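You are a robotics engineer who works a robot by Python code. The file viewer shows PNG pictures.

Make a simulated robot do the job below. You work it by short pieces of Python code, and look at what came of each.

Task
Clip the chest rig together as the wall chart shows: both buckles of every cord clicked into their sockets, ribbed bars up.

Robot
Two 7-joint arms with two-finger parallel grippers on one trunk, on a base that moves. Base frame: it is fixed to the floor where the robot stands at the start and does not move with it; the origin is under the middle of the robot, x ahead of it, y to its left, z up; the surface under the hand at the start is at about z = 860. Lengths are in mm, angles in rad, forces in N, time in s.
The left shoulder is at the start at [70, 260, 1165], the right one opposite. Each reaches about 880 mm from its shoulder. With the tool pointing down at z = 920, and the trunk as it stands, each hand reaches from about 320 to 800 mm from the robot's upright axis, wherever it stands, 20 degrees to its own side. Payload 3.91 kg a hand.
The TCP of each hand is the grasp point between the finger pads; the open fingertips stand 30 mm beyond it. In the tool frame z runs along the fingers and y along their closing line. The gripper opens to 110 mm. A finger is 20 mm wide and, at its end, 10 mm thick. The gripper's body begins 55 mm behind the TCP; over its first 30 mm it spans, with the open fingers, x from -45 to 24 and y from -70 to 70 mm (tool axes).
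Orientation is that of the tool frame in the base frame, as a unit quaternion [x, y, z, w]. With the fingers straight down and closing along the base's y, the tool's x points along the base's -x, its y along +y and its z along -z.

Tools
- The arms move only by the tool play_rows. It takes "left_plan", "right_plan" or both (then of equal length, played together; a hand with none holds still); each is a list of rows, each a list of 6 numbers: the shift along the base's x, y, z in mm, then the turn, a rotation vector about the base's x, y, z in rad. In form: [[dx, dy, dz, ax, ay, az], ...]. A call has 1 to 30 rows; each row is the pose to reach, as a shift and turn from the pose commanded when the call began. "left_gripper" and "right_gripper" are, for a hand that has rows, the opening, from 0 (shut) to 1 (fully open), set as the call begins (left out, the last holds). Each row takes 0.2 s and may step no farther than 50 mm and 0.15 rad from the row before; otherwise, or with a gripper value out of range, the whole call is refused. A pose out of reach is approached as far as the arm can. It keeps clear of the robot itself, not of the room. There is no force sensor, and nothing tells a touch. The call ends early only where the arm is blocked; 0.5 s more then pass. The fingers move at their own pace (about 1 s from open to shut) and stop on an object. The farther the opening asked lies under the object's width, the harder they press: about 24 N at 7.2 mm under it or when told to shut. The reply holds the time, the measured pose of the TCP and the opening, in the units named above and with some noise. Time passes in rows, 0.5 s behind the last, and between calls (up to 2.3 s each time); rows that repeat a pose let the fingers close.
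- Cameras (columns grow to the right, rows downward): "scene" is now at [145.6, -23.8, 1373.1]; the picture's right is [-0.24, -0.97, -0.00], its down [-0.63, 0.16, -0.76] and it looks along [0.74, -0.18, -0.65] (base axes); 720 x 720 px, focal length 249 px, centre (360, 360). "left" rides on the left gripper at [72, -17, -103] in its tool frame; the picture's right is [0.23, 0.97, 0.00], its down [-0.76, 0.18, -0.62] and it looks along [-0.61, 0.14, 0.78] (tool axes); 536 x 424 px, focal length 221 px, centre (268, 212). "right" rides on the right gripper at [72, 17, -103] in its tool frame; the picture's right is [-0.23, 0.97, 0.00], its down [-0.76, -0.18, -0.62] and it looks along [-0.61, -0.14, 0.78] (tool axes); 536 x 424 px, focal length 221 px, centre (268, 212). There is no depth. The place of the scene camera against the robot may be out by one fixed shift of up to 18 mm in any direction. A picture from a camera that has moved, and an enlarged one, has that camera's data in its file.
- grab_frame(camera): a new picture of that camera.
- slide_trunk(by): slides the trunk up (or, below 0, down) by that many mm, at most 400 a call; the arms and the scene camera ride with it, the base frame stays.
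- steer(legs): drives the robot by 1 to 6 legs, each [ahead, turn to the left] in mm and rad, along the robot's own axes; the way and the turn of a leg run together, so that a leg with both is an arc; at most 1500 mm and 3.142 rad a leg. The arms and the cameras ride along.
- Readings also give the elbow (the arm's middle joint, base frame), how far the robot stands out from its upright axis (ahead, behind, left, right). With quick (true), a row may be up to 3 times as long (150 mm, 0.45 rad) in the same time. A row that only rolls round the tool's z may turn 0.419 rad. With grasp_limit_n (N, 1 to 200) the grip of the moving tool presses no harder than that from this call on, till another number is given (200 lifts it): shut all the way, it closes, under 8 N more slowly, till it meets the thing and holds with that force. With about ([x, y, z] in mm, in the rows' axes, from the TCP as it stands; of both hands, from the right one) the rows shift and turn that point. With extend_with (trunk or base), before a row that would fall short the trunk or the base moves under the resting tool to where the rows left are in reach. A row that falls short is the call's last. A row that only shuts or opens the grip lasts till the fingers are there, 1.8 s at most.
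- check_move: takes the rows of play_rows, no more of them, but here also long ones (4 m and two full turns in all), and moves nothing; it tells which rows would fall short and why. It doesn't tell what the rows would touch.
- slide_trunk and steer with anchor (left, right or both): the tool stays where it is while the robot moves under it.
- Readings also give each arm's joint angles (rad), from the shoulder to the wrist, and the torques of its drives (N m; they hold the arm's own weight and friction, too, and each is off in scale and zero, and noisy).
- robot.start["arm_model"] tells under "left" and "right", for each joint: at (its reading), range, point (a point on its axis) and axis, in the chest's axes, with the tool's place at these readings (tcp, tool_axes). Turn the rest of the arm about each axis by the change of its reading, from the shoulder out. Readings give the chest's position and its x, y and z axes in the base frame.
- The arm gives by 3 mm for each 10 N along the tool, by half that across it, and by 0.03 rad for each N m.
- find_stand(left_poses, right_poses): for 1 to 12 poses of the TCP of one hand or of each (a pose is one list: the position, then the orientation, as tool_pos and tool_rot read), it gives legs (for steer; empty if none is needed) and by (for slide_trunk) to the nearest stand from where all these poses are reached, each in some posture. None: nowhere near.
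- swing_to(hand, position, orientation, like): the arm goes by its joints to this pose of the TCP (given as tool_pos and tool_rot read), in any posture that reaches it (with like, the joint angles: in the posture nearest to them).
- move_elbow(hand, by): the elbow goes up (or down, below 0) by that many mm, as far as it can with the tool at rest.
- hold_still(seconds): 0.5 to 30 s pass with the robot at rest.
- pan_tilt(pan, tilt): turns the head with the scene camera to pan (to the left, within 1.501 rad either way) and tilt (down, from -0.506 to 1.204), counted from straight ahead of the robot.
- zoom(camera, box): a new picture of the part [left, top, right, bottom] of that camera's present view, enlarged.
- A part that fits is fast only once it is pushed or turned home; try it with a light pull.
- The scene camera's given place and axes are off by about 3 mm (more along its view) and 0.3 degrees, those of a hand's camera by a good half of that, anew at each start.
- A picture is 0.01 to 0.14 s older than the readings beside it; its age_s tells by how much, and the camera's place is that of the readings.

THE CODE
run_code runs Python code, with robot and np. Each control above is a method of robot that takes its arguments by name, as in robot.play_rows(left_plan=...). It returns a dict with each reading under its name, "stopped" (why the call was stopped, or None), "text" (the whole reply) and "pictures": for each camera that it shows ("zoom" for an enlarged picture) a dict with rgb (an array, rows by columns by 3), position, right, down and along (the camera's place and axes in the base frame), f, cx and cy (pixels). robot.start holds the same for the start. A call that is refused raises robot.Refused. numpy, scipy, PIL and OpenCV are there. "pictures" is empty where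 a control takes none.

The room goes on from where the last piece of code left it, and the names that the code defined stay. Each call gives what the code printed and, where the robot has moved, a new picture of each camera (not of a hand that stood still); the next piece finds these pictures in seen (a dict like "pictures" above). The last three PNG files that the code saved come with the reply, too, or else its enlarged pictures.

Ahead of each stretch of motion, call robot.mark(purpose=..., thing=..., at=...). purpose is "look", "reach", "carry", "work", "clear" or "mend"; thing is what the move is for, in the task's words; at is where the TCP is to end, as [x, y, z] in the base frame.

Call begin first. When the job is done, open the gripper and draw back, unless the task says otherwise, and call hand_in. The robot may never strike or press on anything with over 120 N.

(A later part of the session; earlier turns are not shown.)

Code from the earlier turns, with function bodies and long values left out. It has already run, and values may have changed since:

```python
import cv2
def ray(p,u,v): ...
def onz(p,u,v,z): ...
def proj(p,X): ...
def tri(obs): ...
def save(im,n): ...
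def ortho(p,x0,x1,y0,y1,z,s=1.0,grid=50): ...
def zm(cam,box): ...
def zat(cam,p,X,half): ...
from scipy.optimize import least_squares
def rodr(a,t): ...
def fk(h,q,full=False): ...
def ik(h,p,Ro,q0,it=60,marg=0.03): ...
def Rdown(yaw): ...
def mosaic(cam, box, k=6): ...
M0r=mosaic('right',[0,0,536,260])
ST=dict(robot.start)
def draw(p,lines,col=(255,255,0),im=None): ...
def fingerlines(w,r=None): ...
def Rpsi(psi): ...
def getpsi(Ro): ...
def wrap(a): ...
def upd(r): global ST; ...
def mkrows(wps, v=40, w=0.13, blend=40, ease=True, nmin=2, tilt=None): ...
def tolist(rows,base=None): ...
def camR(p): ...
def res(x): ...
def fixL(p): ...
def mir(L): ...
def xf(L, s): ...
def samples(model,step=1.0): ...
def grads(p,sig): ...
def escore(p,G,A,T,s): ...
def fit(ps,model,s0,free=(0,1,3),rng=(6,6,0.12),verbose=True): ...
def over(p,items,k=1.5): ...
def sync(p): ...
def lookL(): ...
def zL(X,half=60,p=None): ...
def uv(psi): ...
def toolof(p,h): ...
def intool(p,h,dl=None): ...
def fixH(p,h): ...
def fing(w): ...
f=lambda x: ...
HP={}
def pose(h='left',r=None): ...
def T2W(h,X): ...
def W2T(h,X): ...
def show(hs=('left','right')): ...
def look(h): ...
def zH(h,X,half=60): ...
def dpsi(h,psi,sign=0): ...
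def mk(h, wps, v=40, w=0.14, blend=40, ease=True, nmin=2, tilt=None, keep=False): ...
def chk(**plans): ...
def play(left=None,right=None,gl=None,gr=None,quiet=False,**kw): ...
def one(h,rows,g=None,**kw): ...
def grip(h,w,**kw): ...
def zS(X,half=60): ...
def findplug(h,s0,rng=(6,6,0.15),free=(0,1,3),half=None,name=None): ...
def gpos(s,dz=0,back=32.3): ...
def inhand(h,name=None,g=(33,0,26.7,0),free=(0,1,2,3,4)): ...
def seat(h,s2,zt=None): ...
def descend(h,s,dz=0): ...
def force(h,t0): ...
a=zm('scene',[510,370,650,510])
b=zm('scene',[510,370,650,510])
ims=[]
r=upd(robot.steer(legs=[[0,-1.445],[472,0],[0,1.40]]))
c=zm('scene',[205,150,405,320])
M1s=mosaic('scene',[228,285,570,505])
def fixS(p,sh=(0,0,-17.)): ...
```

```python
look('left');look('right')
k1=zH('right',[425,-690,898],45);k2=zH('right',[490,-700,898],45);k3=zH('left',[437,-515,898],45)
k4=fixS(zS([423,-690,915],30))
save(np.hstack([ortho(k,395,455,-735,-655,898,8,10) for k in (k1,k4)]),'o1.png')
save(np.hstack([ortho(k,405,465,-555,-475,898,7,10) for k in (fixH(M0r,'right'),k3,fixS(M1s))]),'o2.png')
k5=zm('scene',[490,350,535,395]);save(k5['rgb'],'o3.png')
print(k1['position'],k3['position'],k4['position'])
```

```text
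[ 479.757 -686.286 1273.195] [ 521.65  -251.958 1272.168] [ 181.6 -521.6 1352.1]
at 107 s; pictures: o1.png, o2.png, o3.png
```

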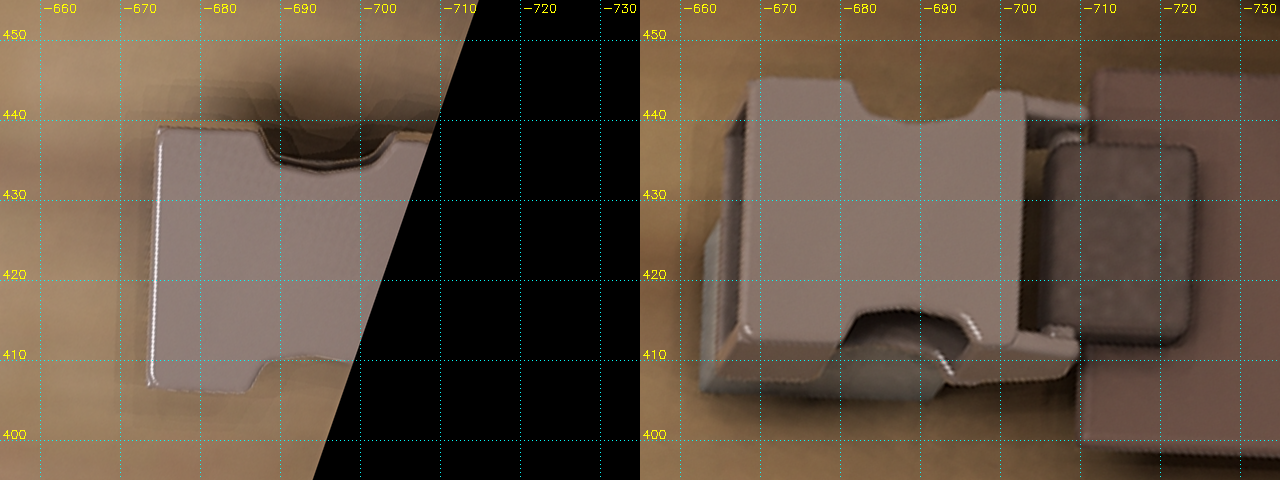

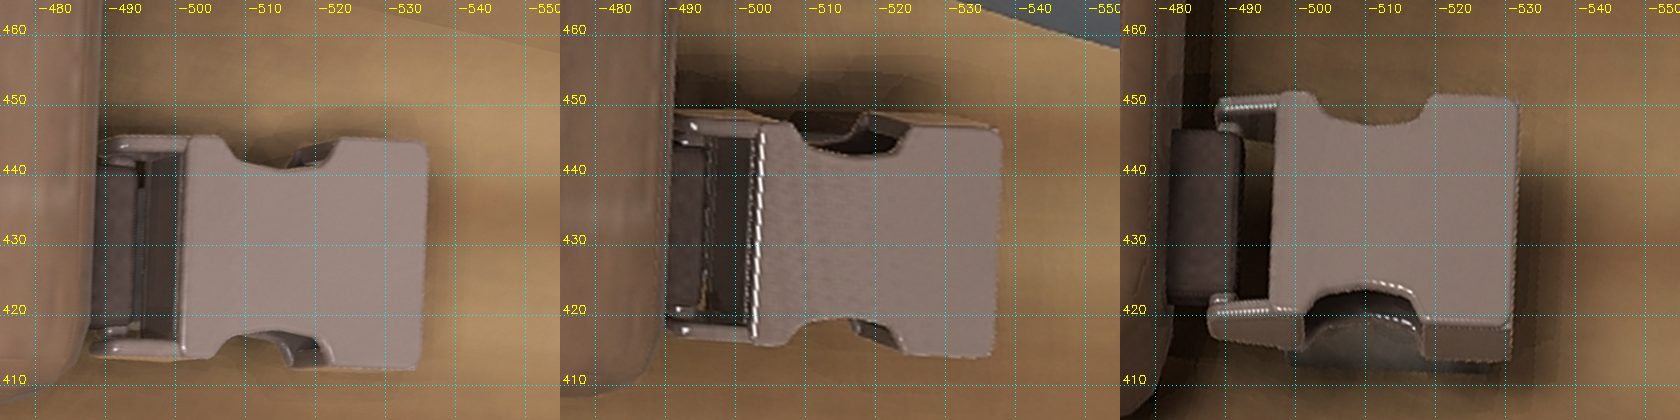

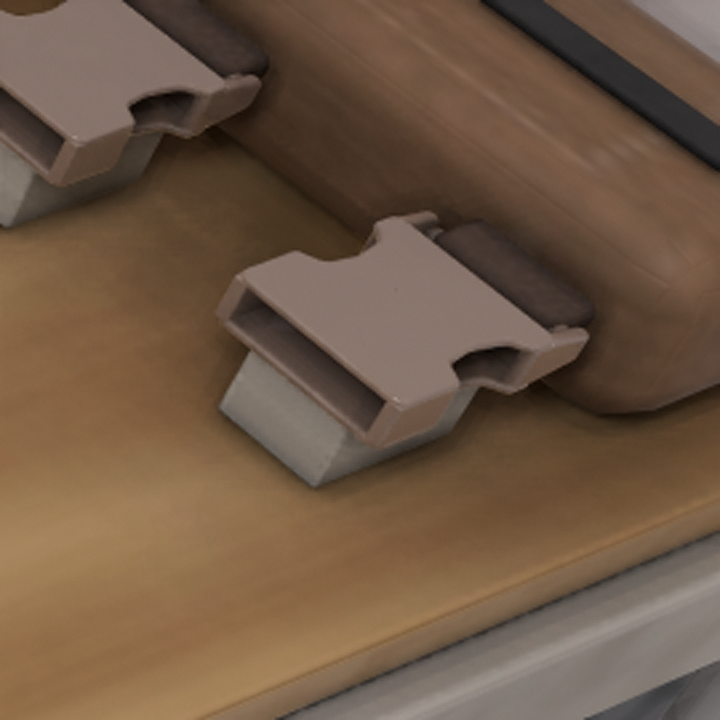

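```python
robot.mark(purpose='carry',thing='orange cords, each over its gap between wing and hanger',at=[552,-627,1125])
look('left');look('right')
rl=mk('left',[[545,-560,1165,dpsi('left',2.4)],[552,-627,1125,dpsi('left',2.64)]],v=24,w=0.1,blend=60)
rr=mk('right',[[535,-930,1170,dpsi('right',-2.45)],[535,-995,1125,dpsi('right',-2.64)]],v=29,w=0.1,blend=60)
if chk(left=rl,right=rr): play(rl,rr)
ims=[]
for k in range(3):
    ims.append(zm('scene',[270,330,390,450])['rgb'][::2,::2])
save(np.hstack(ims),'o1.png')
```

```text
left 15 left hand would fall short: row 10, 11, 12, 13, 14, 15 (row 10: the arm would meet the other arm; short by 8.0 mm and 0.035 rad; no clear posture reaches the last pose from here; it does with the base 200.0 mm ahead and 0.0 to the left and the trunk moved by -150.0; it does with the tool turned by [-0.454, 0.244, 0.0] rad about the base axes; with extend_with the robot looks for a place from which the rows are in reach)
right 16 every row is in reach
at 107 s; pictures: scene, o1.png
```

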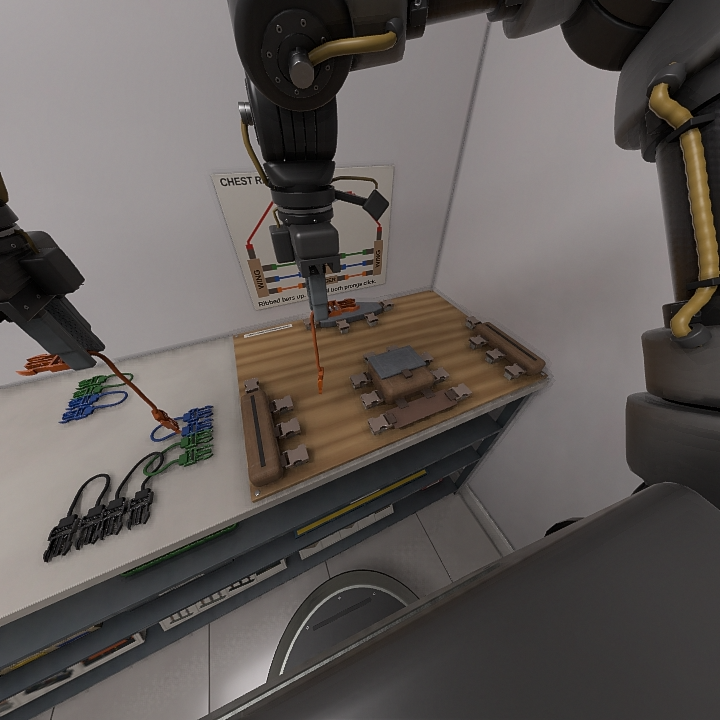

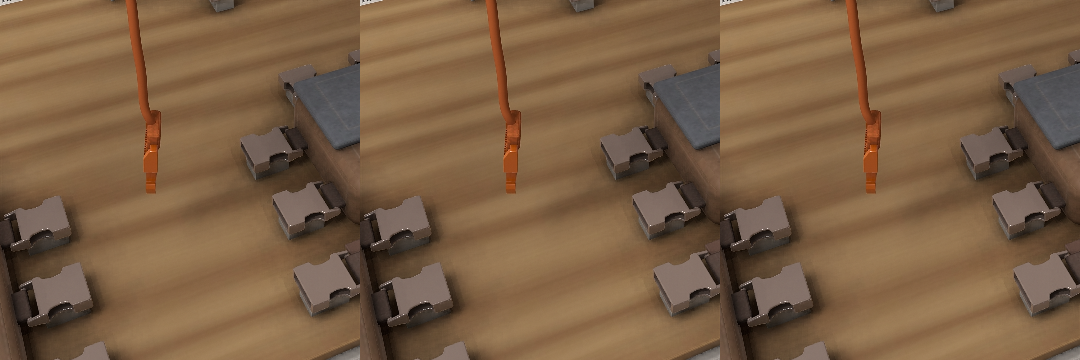

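```python
def chk(**plans):
    n=max(len(v) for v in plans.values());k={}
    for h,rows in plans.items():
        L=tolist(list(rows)+[rows[-1]]*(n-len(rows)))
        if n>30: L=[L[int(round(i))] for i in np.linspace(0,n-1,30)]
        k[h+'_plan']=L
    t=robot.check_move(**k)['text'];print(n,t);return t.startswith('every row')
if chk(left=rl,right=rr): play(rl,rr)
```

```text
16 left hand would fall short: row 13, 14, 15, 16 (row 13: the arm would meet the robot's body; short by 11.0 mm and 0.035 rad; no clear posture reaches the last pose from here; it does with the base 200.0 mm ahead and 0.0 to the left and the trunk moved by -150.0; it does with the tool turned by [-0.454, 0.244, 0.0] rad about the base axes; with extend_with the robot looks for a place from which the rows are in reach)
at 107 s; pictures: scene
```

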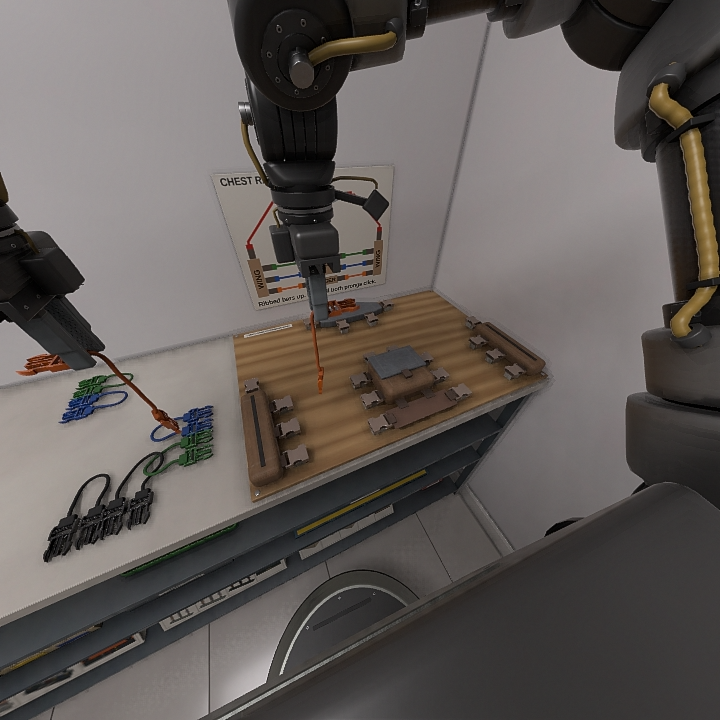

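```python
r=upd(robot.steer(legs=[[0,-0.2]]));print(ST['robot x, y, heading'],ST['chest position'],ST['chest axes'][0])
look('left');look('right');show()
rl=mk('left',[[552,-627,1125,dpsi('left',2.64)]],v=20,w=0.1,blend=60)
rr=mk('right',[[535,-930,1170,dpsi('right',-2.45)],[535,-995,1125,dpsi('right',-2.64)]],v=24,w=0.1,blend=60)
if chk(left=rl,right=rr): play(rl,rr)
```

```text
[44.3, -475.3, -0.299] [44.7, -474.3, 1164.4] [0.9549, -0.297, -0.0002]
L [ 552.8 -423.5 1170.9] psi 1.276 tilt [0.    0.001] w 20.8 q [ 2.51  0.4  -2.1   1.85 -1.24  0.79  1.36] tq [20.  -0.5  3.  -7.1 -0.4 -0.3 -0.1] elb [ 440. -198. 1445.]
R [ 465.4 -703.  1171.5] psi -1.872 tilt [0.001 0.002] w 20.8 q [ 2.44  0.19 -1.97  1.73 -1.23  0.81  1.5 ] tq [17.   2.3  5.8 -3.8  0.  -0.  -0. ] elb [ 263. -860. 1444.]
16 every row is in reach
t 114.4
L [ 552.5 -628.4 1123.4] psi 2.639 tilt [-0.005  0.005] w 20.8 q [ 2.28 -0.1  -2.02  1.32 -1.26  0.81  2.75] tq [23.1  7.3  2.6 -6.9 -0.2 -0.4 -0.1] elb [ 450. -395. 1397.]
R [ 534.5 -996.2 1125.7] psi -2.636 tilt [-0.003 -0.003] w 20.8 q [ 2.27  0.33 -2.53  1.1  -1.3   0.89  1.33] tq [22.9 -3.9  4.  -4.2  0.  -0.  -0. ] elb [ 282. -927. 1382.]
at 115 s; pictures: scene, right, left
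```

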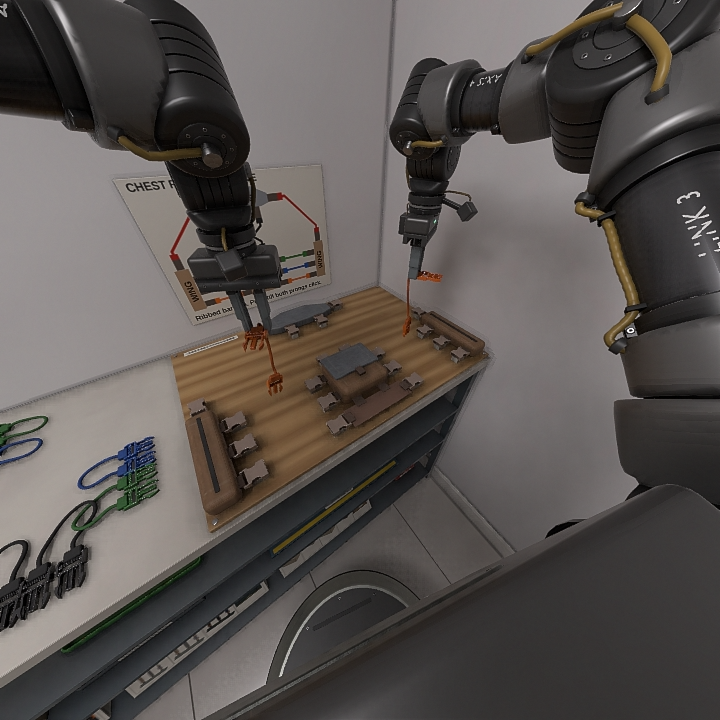

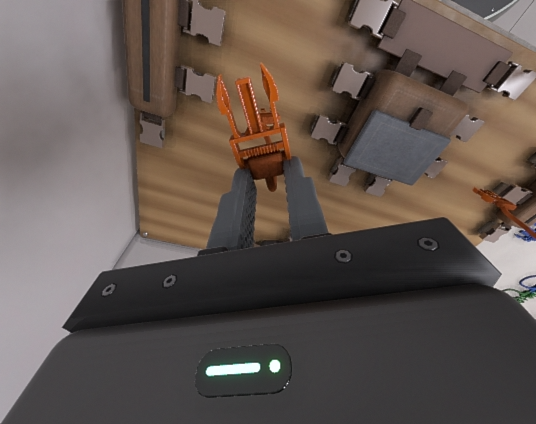

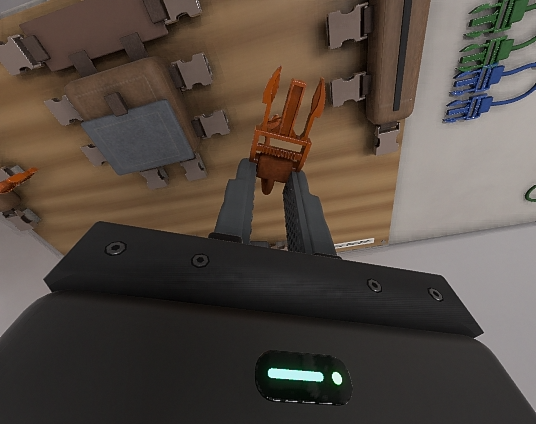

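```python
look('left');look('right')
SS=[[0.8,16.1,4.5],[12,16.1,4.5],[14.5,12.9,4.5],[20.5,11.7,4.5],[27,12.6,4.5],[29.6,15.5,4.5],[34,15.3,4.5]]
SOCK=[SS,mir(SS),[[0,15.3,4.5],[0,-15.3,4.5]],[[35,13,4.5],[35,-13,4.5]]]
PB=-0.041
def bw(a,b):  # board coordinates (a back, b left; from the pouch line) to floor
    return np.array([418,-802.])+a*uv(PB)[0][:2]+b*uv(PB)[1][:2]
SK={}
for sd,sg in(('L',1),('R',-1)):
    for nm,a in(('1',0),('2',68),('3',136)):
        SK['W'+sd+nm]=np.r_[bw(a,sg*266),893.5,PB+sg*np.pi/2]
        SK['P'+sd+nm]=np.r_[bw(a,sg*(128 if nm=='1' else 113)),893.5,PB-sg*np.pi/2]
    SK['WT'+sd]=np.r_[bw(245,sg*345),893.5,PB+np.pi]
    SK['PT'+sd]=np.r_[bw(215,sg*34),893.5,PB+np.pi]
    SK['YB'+sd]=np.r_[bw(350,sg*50),893.5,PB]
    SK['YS'+sd]=np.r_[bw(425,sg*160),893.5,PB-sg*np.pi/2]
def findsock(h,s0,rng=(6,6,0.05),free=(0,1,3),half=None,name=None,verbose=True):
    s0=np.array(s0,float);c=s0[:3]+17*uv(s0[3])[0];d=(c-HP[h]['position'])@HP[h]['along']
    p=zH(h,c,half or max(45,221*45/d))
    s=fit(p,SOCK,s0,free=free,rng=rng,verbose=verbose)
    if name: save(over(p,[(SOCK,s)],1.5),name)
    return s,p
ims=[]
for h,names in(('left',['WL2','WL3','PL2','PL3','WTL','PR1']),('right',['WR2','WR3','PR1','PR2','PR3','WTR','PL1'])):
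    for n in names:
        print(h,n,SK[n],end=' ');s,p=findsock(h,SK[n],rng=(10,10,0.0));SK[n]=s[:4]
        u,v=proj(p,s[:3]+17*uv(s[3])[0]).astype(int);im=cv2.copyMakeBorder(over(p,[(SOCK,s)],1),130,130,130,130,0)
        ims.append(im[max(v,0):max(v,0)+260,max(u,0):max(u,0)+260])
ims=[i if i.shape[:2]==(260,260) else np.zeros((260,260,3),np.uint8) for i in ims]+[np.zeros((260,260,3),np.uint8)]*2
save(np.vstack([np.hstack(ims[i*5:i*5+5]) for i in range(3)]),'o1.png')
Sx=fixS(robot.grab_frame(camera='scene')['pictures']['scene'])
print([ (z,proj(Sx,[566,-636,z]),proj(Sx,[548,-989,z])) for z in (900,915,930)])
save(np.hstack([zm('scene',[220,310,320,410])['rgb'],zm('scene',[360,260,460,360])['rgb']]),'o2.png')
```

```text
left WL2 [ 496.846 -539.011  893.5      1.53 ] fit [ 495.143 -538.639  893.5      1.539    0.       0.   ] score 1.307
left WL3 [ 564.789 -541.798  893.5      1.53 ] fit [ 560.956 -541.119  893.5      1.532    0.       0.   ] score 1.319
left PL2 [ 490.575 -691.882  893.5     -1.612] fit [ 488.701 -687.89   893.5     -1.605    0.       0.   ] score 1.036
left PL3 [ 558.517 -694.669  893.5     -1.612] fit [ 555.214 -690.447  893.5     -1.614    0.       0.   ] score 1.101
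left WTL [ 676.935 -467.332  893.5      3.101] fit [ 668.541 -467.06   893.5      3.101    0.       0.   ] score 0.852
left PR1 [ 412.753 -929.892  893.5      1.53 ] fit [ 413.782 -928.513  893.5      1.54     0.       0.   ] score 0.730
right WR2 [  475.04  -1070.564   893.5      -1.612] fit [  471.471 -1066.76    893.5      -1.608     0.        0.   ] score 1.089
right WR3 [  542.983 -1073.351   893.5      -1.612] fit [  537.686 -1069.392   893.5      -1.612     0.        0.   ] score 1.153
right PR1 [ 413.782 -928.513  893.5      1.54 ] fit [ 410.892 -927.862  893.5      1.525    0.       0.   ] score 1.121
right PR2 [ 481.311 -917.692  893.5      1.53 ] fit [ 477.969 -917.499  893.5      1.537    0.       0.   ] score 1.341
right PR3 [ 549.254 -920.479  893.5      1.53 ] fit [ 543.96  -920.242  893.5      1.537    0.       0.   ] score 1.303
right WTR [  648.653 -1156.752   893.5       3.101] fit [  638.554 -1151.505   893.5       3.1       0.        0.   ] score 0.837
right PL1 [ 423.247 -674.108  893.5     -1.612] fit [ 420.852 -670.713  893.5     -1.601    0.       0.   ] score 0.802
[(900, array([286.299, 393.77 ]), array([401.624, 339.848])), (915, array([284.968, 389.554]), array([402.221, 335.724])), (930, array([283.587, 385.184]), array([402.835, 331.48 ]))]
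at 123 s; pictures: o1.png, o2.png
```

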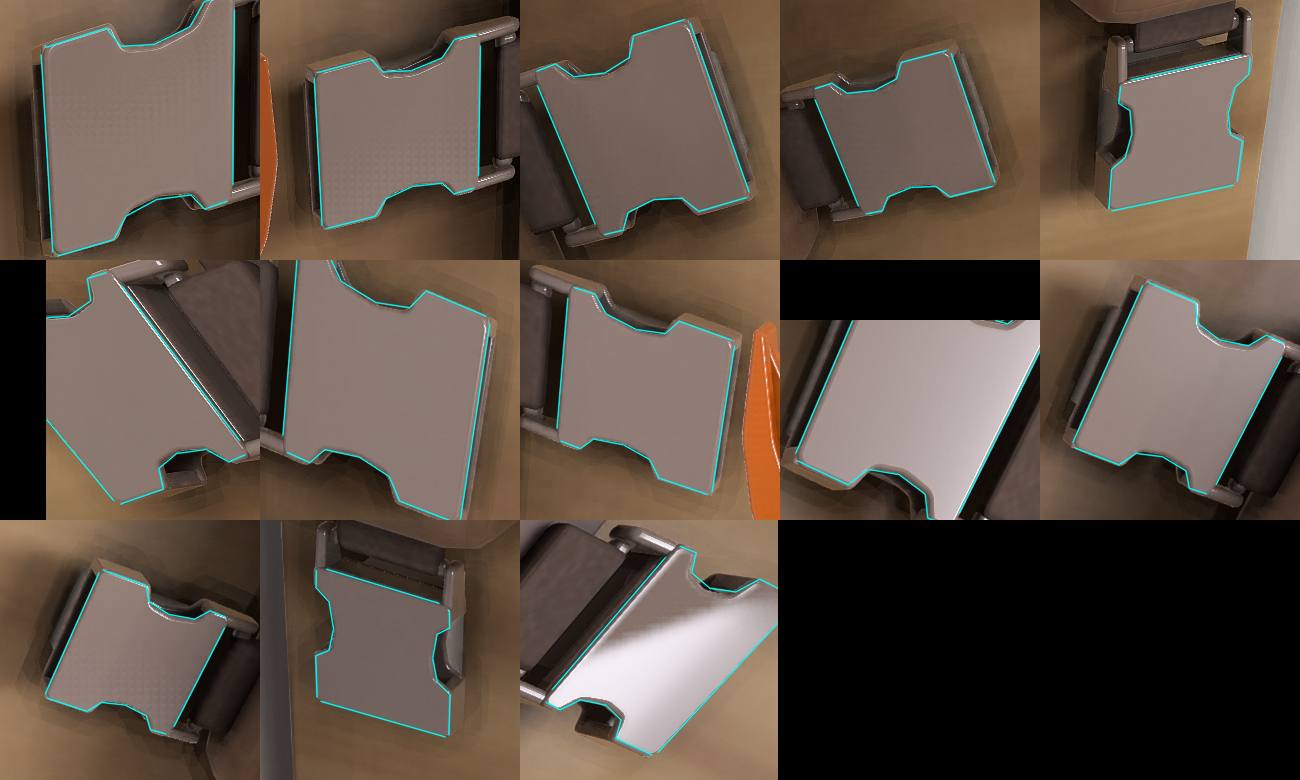

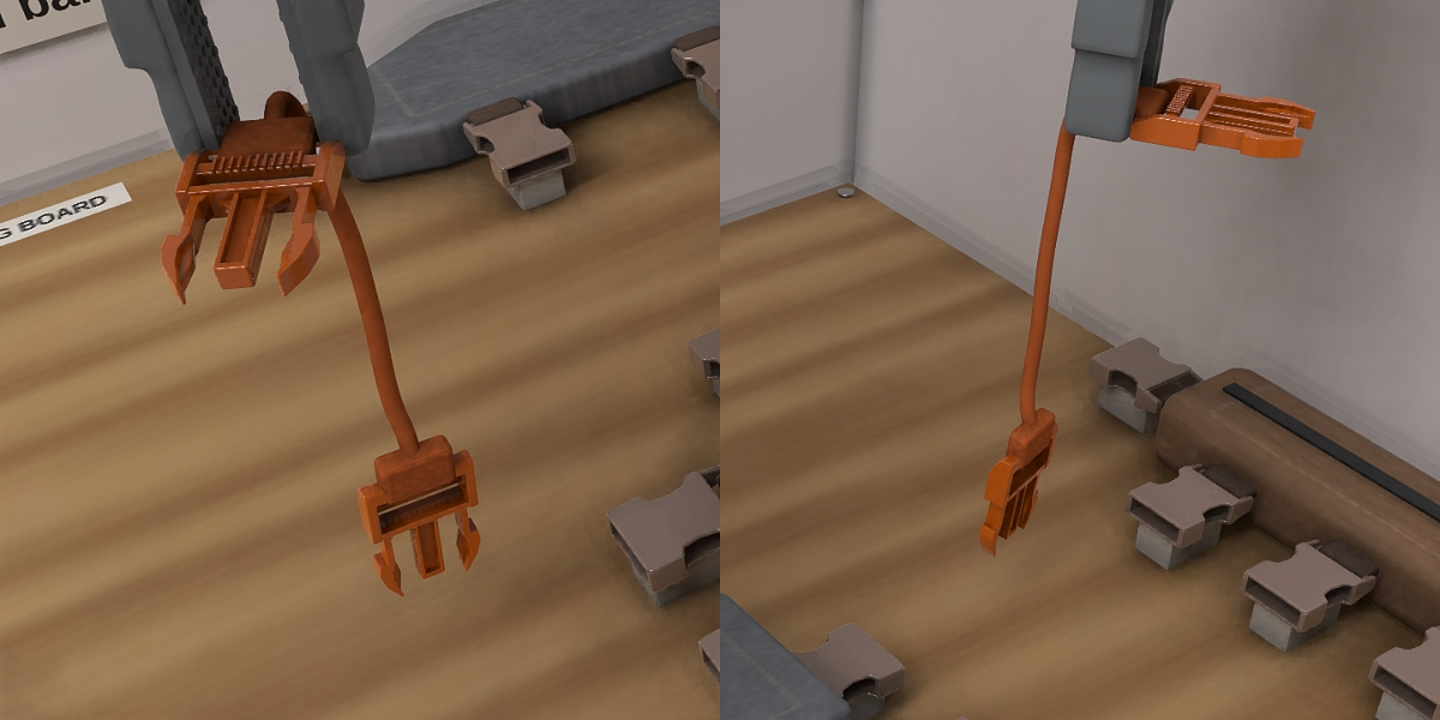

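```python
SK['WL1']=np.r_[429.2,-536,893.5,1.53];SK['WR1']=np.r_[405.3,-1064,893.5,-1.612];SK['PL1']=np.r_[422,-673.5,893.5,-1.612]
for k in SK: SK[k][2]=894.5
robot.mark(purpose='carry',thing='left orange cord: lay the free buckle, bring the held one to the wing socket',at=[426,-606,922])
rl=mk('left',[[552,-628,1087,0,15],[546,-625,1072,0,4],[505,-604,1056,0,12],[465,-595,1025,0,15]],blend=12)
if chk(left=rl): play(rl)
save(zm('scene',[200,350,320,470])['rgb'],'o1.png')
```

```text
15 left hand would fall short: row 12, 13, 14, 15 (row 12: joint 5, 7 at its end (1 is at the shoulder); short by 11.0 mm and 0.0 rad; another posture of the arm reaches the last pose; with extend_with the robot looks for a place from which the rows are in reach)
at 123 s; pictures: scene, o1.png
```

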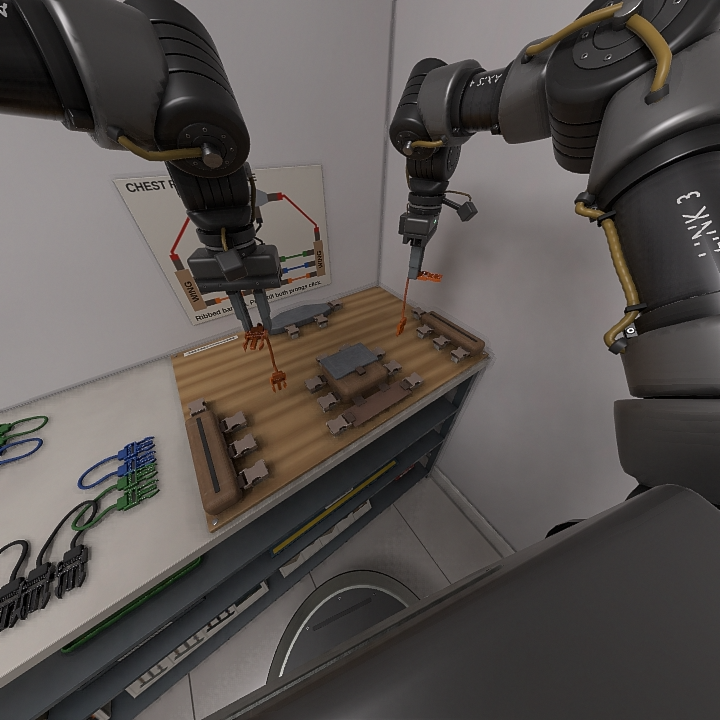

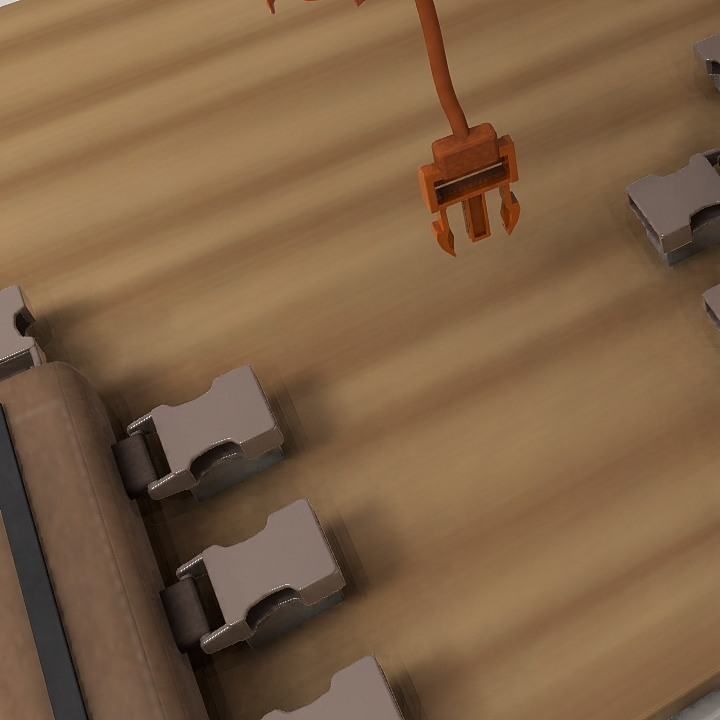

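```python
d=dpsi('left',1.53)
rl=mk('left',[[552,-628,1087,0,15],[546,-625,1072,0,4],[505,-604,1056,-0.15,12],[465,-595,1025,-0.45,15],[434,-600,972,d*0.85,18],[426,-610,940,d,12]],blend=12)
if chk(left=rl): play(rl)
save(zm('scene',[200,370,320,490])['rgb'],'o1.png')
```

```text
22 every row is in reach
t 127.7
L [ 427.6 -609.4  940.7] psi 1.531 tilt [ 0.006 -0.   ] w 20.8 q [ 2.03 -0.1  -1.99  1.93 -0.98  0.28  2.28] tq [21.8  4.7  4.6 -4.1 -0.3 -0.3 -0.1] elb [ 497. -410. 1320.]
at 128 s; pictures: scene, left, o1.png
```

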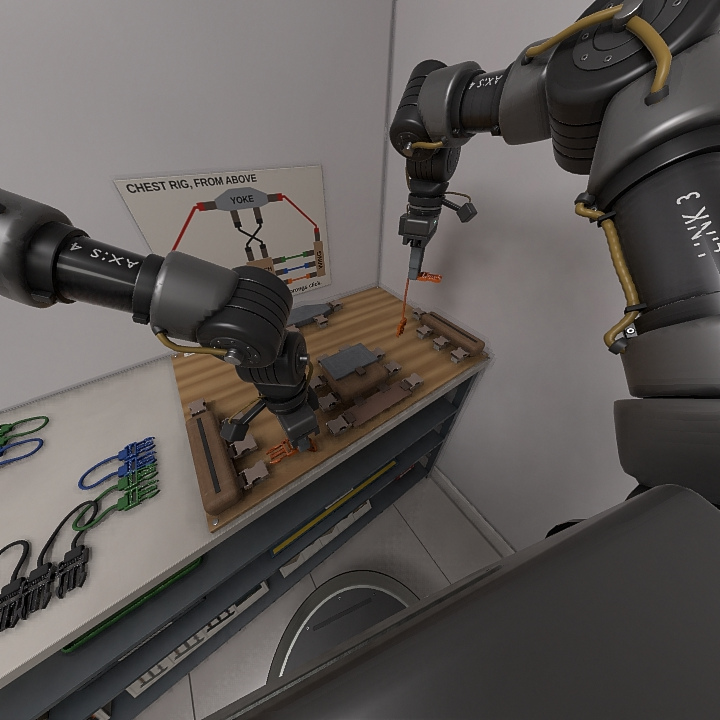

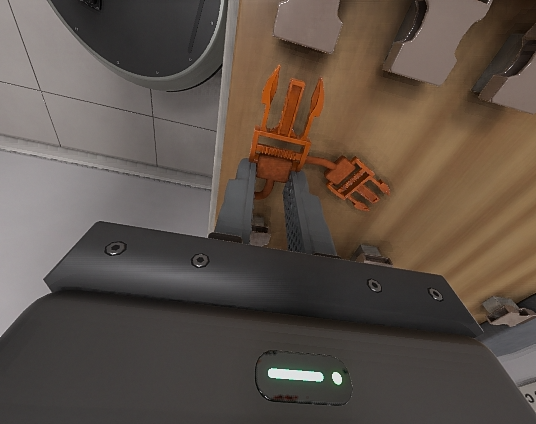

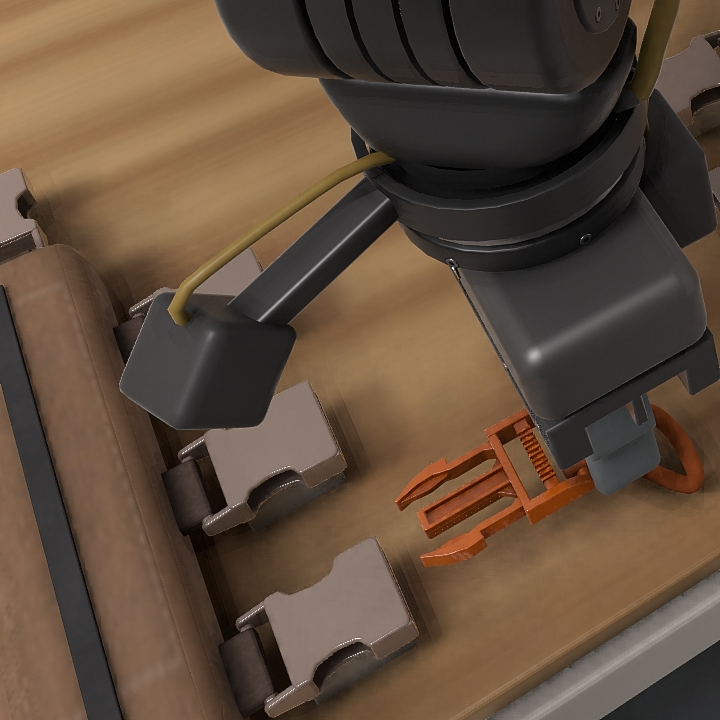

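```python
gL=inhand('left','o1.png')
print(onz(HP['left'],352,178,872))
sB=findplug('left',np.r_[onz(HP['left'],355,181,872)[:2],872.5,-0.5],rng=(8,8,0.3),name='o2.png')
sBz=findplug('left',sB,rng=None,free=(0,1,2,3))
s,p=findsock('left',SK['WL1'],half=70,name='o3.png')
s=fit(p,SOCK,s,free=(0,1,2,3),rng=None)
```

```text
fit [32.144 -0.171 23.995 -0.003 -0.006  0.   ] score 0.874
[ 502.014 -617.001  872.   ]
fit [ 509.185 -622.714  872.5     -0.451    0.       0.   ] score 0.658
fit [ 505.653 -619.439  878.531   -0.45     0.       0.   ] score 0.797
fit [ 430.393 -536.005  894.5      1.532    0.       0.   ] score 0.590
fit [ 430.416 -535.994  894.22     1.532    0.       0.   ] score 0.589
at 128 s; pictures: o1.png, o2.png, o3.png
```

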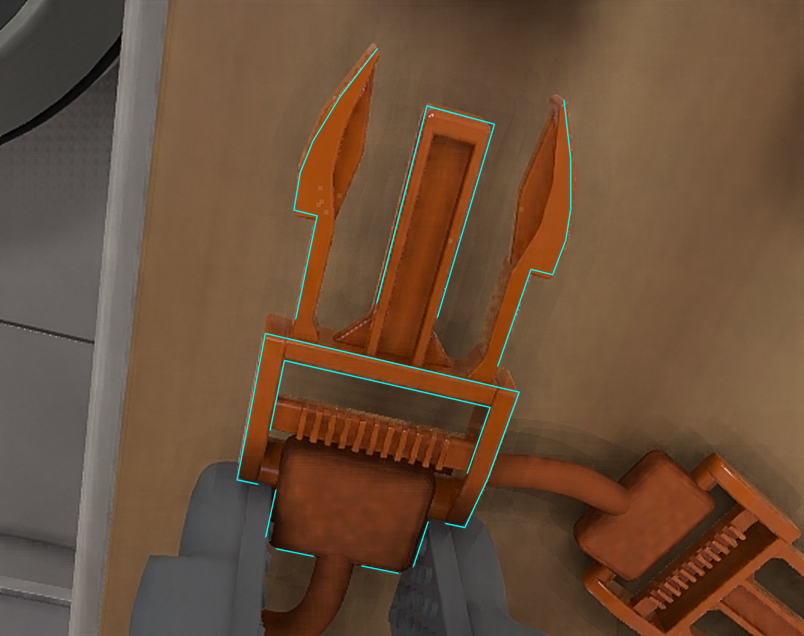

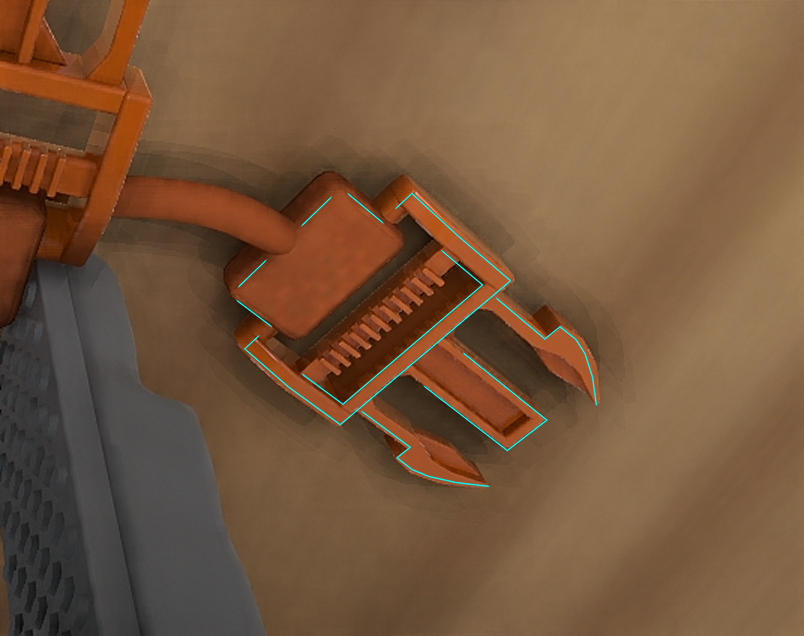

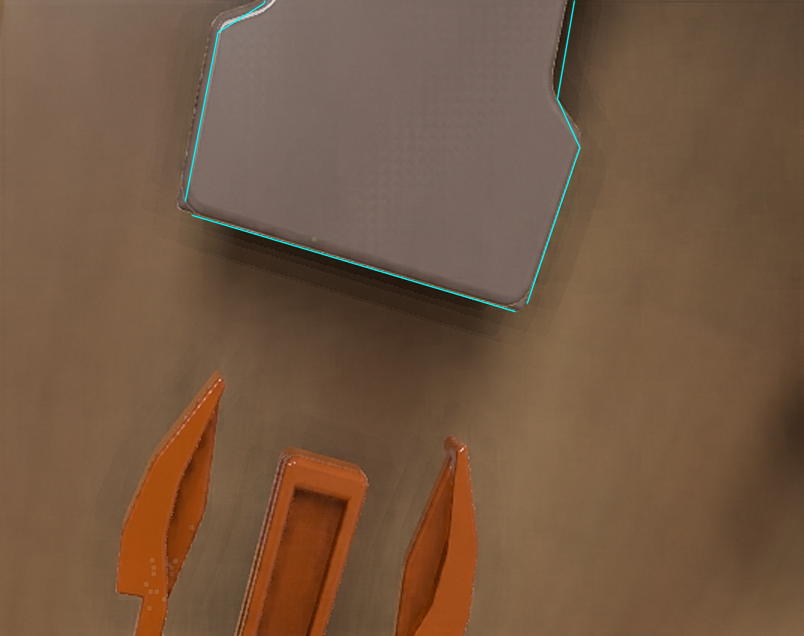

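```python
def target(h,sk,g,gap,dz=0):
    # TCP place and heading that put the buckle's shoulder `gap` before the mouth; g = buckle in tool axes
    psi=sk[3]+g[3];U=uv(sk[3])[0]
    return sk[:3]-gap*U+[0,0,dz]-Rpsi(psi)@np.array(g[:3]),psi
SK['WL1']=np.r_[430.4,-536,894.5,1.532]
g=np.array([32.3,-0.15,25.3,0.0])
P,psi=target('left',SK['WL1'],g,34.5)
one('left',mk('left',[[*P,dpsi('left',psi)]],v=8))
look('left')
h1=zH('left',T2W('left',[55,0,25]),80);h2=zH('left',T2W('left',[36,0,25]),90)
Sx=fixS(robot.grab_frame(camera='scene')['pictures']['scene'])
s1=fixS(zat('scene',Sx,SK['WL1'][:3]+[6,-12,0],30))
save(cv2.resize(h1['rgb'],None,fx=2,fy=2,interpolation=cv2.INTER_CUBIC),'o1.png')
save(cv2.resize(s1['rgb'],None,fx=1.6,fy=1.6,interpolation=cv2.INTER_CUBIC),'o2.png')
```

```text
t 129.1
L [ 427.5 -604.8  919.9] psi 1.531 tilt [ 0.006 -0.   ] w 20.8 q [ 2.   -0.11 -2.03  1.94 -0.95  0.23  2.28] tq [21.9  4.1  3.8 -4.8 -0.3 -0.3 -0.2] elb [ 500. -413. 1308.]
at 129 s; pictures: scene, left, o1.png, o2.png
```

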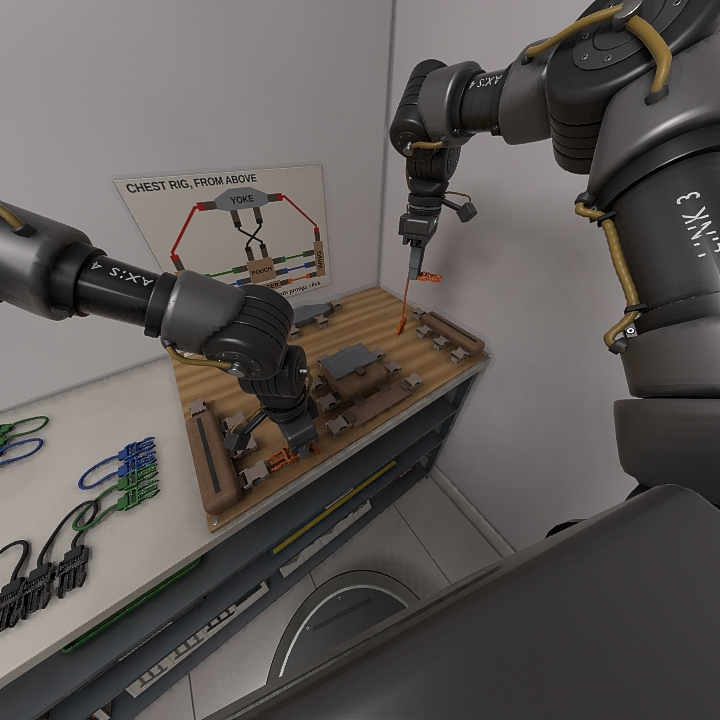

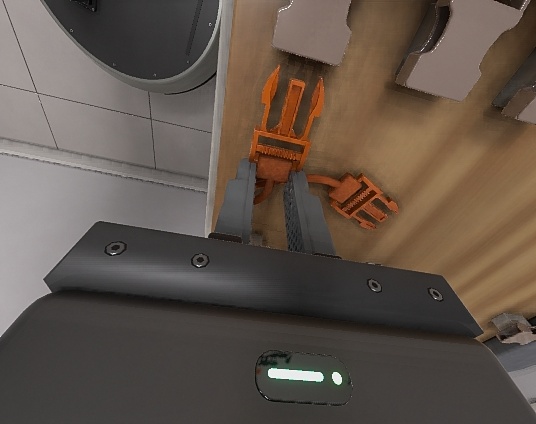

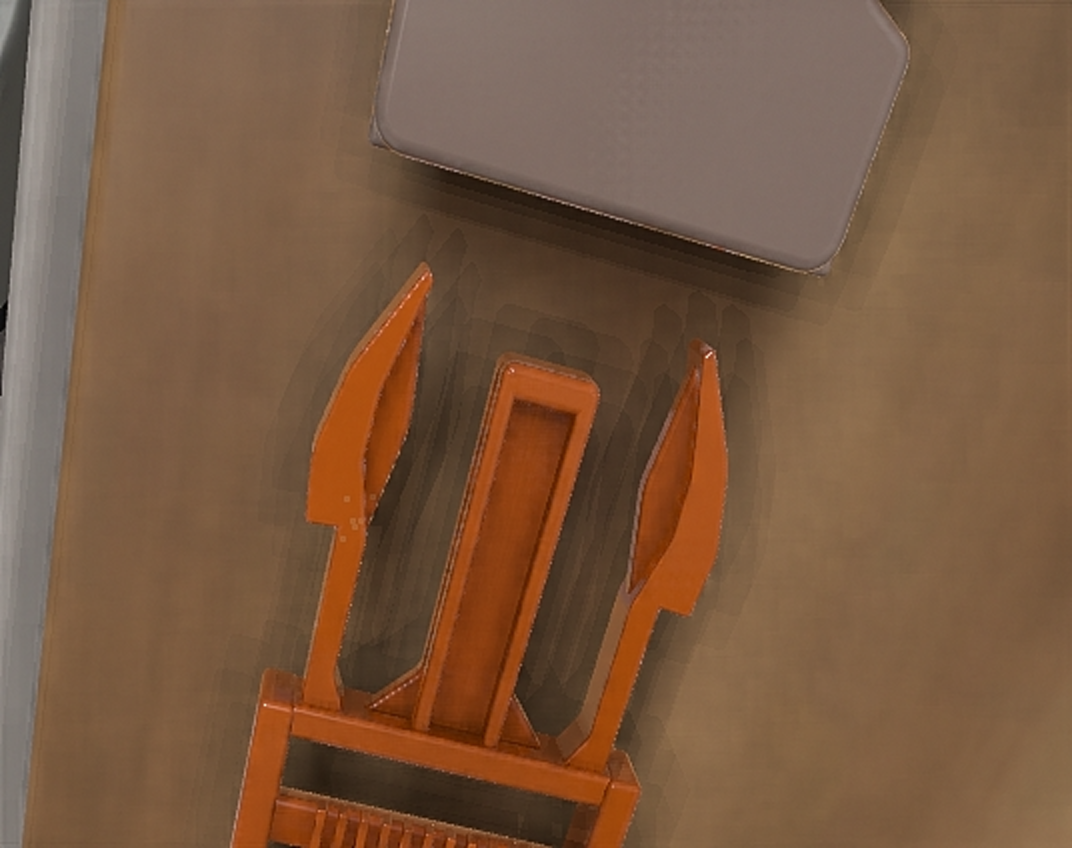

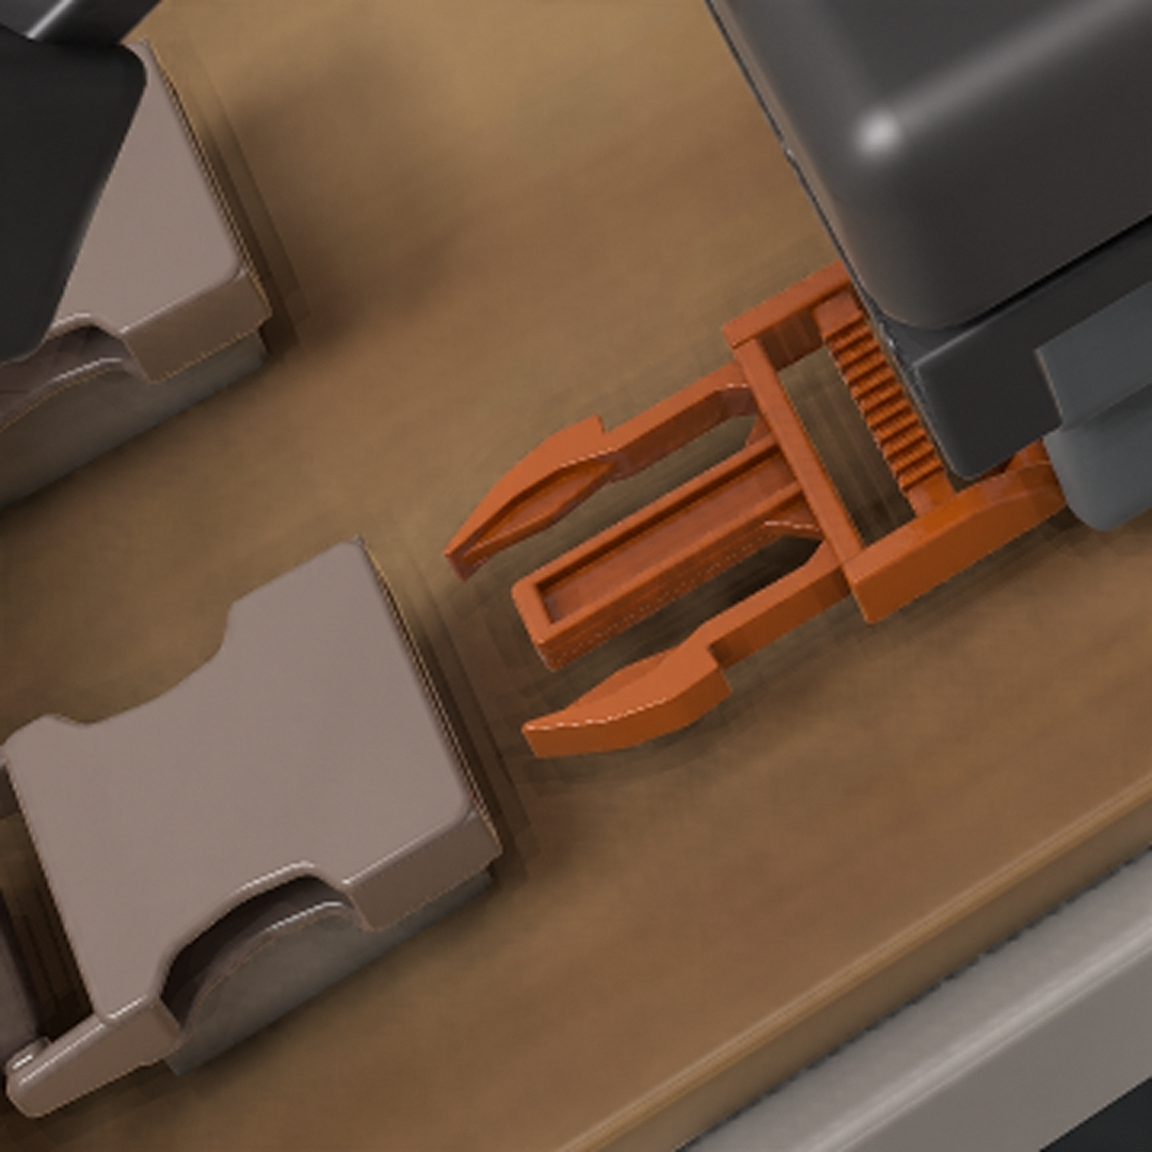

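```python
pts={'sock near top':((372,143),(477,808)),'sock far top':((828,276),(360,538)),'sock notch far':((908,47),(233,603)),
'tip near top':((430,275),(523,727)),'tip near bot':((425,263),(537,757)),'tip far top':((709,352),(446,553)),'tip far bot':((700,341),(463,580)),
'tongue near':((508,366),(540,638)),'tongue far':((597,388),(513,588)),'frame near top':((261,700),(848,570)),'frame near bot':((263,672),(868,622)),'frame far top':((640,788),(724,326)),
'barb near':((308,520),(711,648)),'barb far':((693,613),(599,417))}
def alltri(sh):
    q=dict(s1);q['position']=s1['position']+sh
    return {k:tri([(h1,a[0]/2,a[1]/2),(q,b[0]/1.6,b[1]/1.6)]) for k,(a,b) in pts.items()}
def f(x):
    T=alltri(x);return np.r_[np.concatenate([np.concatenate(v[1]) for v in T.values()])]
def tri(obs):
    A=np.zeros((3,3));b=np.zeros(3)
    for p,u,v in obs:
        o,d=ray(p,u,v);M=np.eye(3)-np.outer(d,d);A+=M;b+=M@o
    X=np.linalg.solve(A,b)
    return X,[proj(p,X)-[u,v] for p,u,v in obs]
def f2(x):
    T=alltri(x);return np.r_[f(x),(T['sock near top'][0][2]+T['sock far top'][0][2])/2-899,x*0.01]
o=least_squares(f2,[0,0,0]);print(o.x)
T=alltri(o.x);U,V=uv(1.532);c0=(T['sock near top'][0]+T['sock far top'][0])/2;print(c0)
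for k,(X,e) in T.items(): print('%15s'%k,np.round([(X-c0)@U,(X-c0)@V,X[2]-c0[2]],2),np.round(e[1],1),'tool',W2T('left',X))
q=dict(s1);q['position']=s1['position']+o.x
Xn=T['sock near top'][0]
for dz in (8,9,10): print(dz,proj(q,Xn-[0,0,dz])*1.6)
```

```text
[-0.817 -3.597 -3.817]
[ 431.25  -536.087  898.999]
  sock near top [-0.05 16.29  0.98] [ 0.4 -0. ] tool [ 68.943 -16.211  19.119]
   sock far top [  0.05 -16.29  -0.98] [ 0.8 -0.4] tool [68.966 16.379 20.942]
 sock notch far [ 12.2  -15.35   1.67] [-0.9  0.8] tool [81.117 15.451 18.278]
   tip near top [-6.22 10.64 -0.57] [ 0.7 -0.4] tool [ 62.763 -10.563  20.653]
   tip near bot [-6.04 10.82 -6.5 ] [ 0.8 -0.5] tool [ 62.95  -10.723  26.586]
    tip far top [-6.16 -9.94 -0.8 ] [ 0.4 -0.1] tool [62.769 10.009 20.796]
    tip far bot [ -6.23 -10.66  -7.94] [0.3 0. ] tool [62.711 10.758 27.942]
    tongue near [-10.38   3.77  -0.07] [-0.6  0.9] tool [58.579 -3.706 20.138]
     tongue far [-10.16  -2.94  -0.9 ] [0.2 0. ] tool [58.786  3.005 20.935]
 frame near top [-36.67  16.28   2.99] [-1.2  2.5] tool [ 32.317 -16.29   17.168]
 frame near bot [-36.91  16.72  -6.33] [ 0.9 -1.2] tool [ 32.091 -16.687  26.49 ]
  frame far top [-37.   -15.88   0.37] [ 0.2 -0.1] tool [31.92  15.876 19.663]
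      barb near [-23.13  15.47   2.37] [-1.3  2. ] tool [ 45.853 -15.451  17.768]
       barb far [-23.37 -15.76  -2.51] [ 0.6 -0.8] tool [45.555 15.805 22.515]
8 [499.029 844.043]
9 [501.672 848.487]
10 [504.306 852.918]
at 129 s; pictures: none, as the robot has not moved
```

```python
def plane(p,c,A,B,a0,a1,b0,b1,s,grid=5):
    As=a0+(np.arange(int((a1-a0)*s))+.5)/s;Bs=b1-(np.arange(int((b1-b0)*s))+.5)/s
    X=np.asarray(c)+As[None,:,None]*np.asarray(A)+Bs[:,None,None]*np.asarray(B)
    u_=proj(p,X).astype(np.float32)
    im=cv2.remap(np.ascontiguousarray(p['rgb']),u_[...,0]-.5,u_[...,1]-.5,cv2.INTER_CUBIC)
    im=np.clip(im.astype(float)*1.35,0,255).astype(np.uint8)
    if grid:
        for b in np.arange(np.ceil(b0/grid)*grid,b1,grid):
            r_=min(int((b1-b)*s),im.shape[0]-1);im[r_,::6]=(0,255,255);cv2.putText(im,str(int(b)),(2,r_-2),0,.4,(255,255,0),1)
        for a in np.arange(np.ceil(a0/10)*10,a1,10):
            c_=min(int((a-a0)*s),im.shape[1]-1);im[::6,c_]=(0,255,255);cv2.putText(im,str(int(a)),(c_+2,12),0,.4,(255,255,0),1)
    return im
Zv=np.array([0,0,1.])
save(np.vstack([plane(q,c0+v_*V,-U,Zv,-40,62,-16,8,15) for v_ in (16.3,12.9,10.7)]),'o1.png')
save(plane(h1,c0,-U,-V,-14,45,-22,22,18),'o2.png')
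```

```text
at 129 s; pictures: o1.png, o2.png
```

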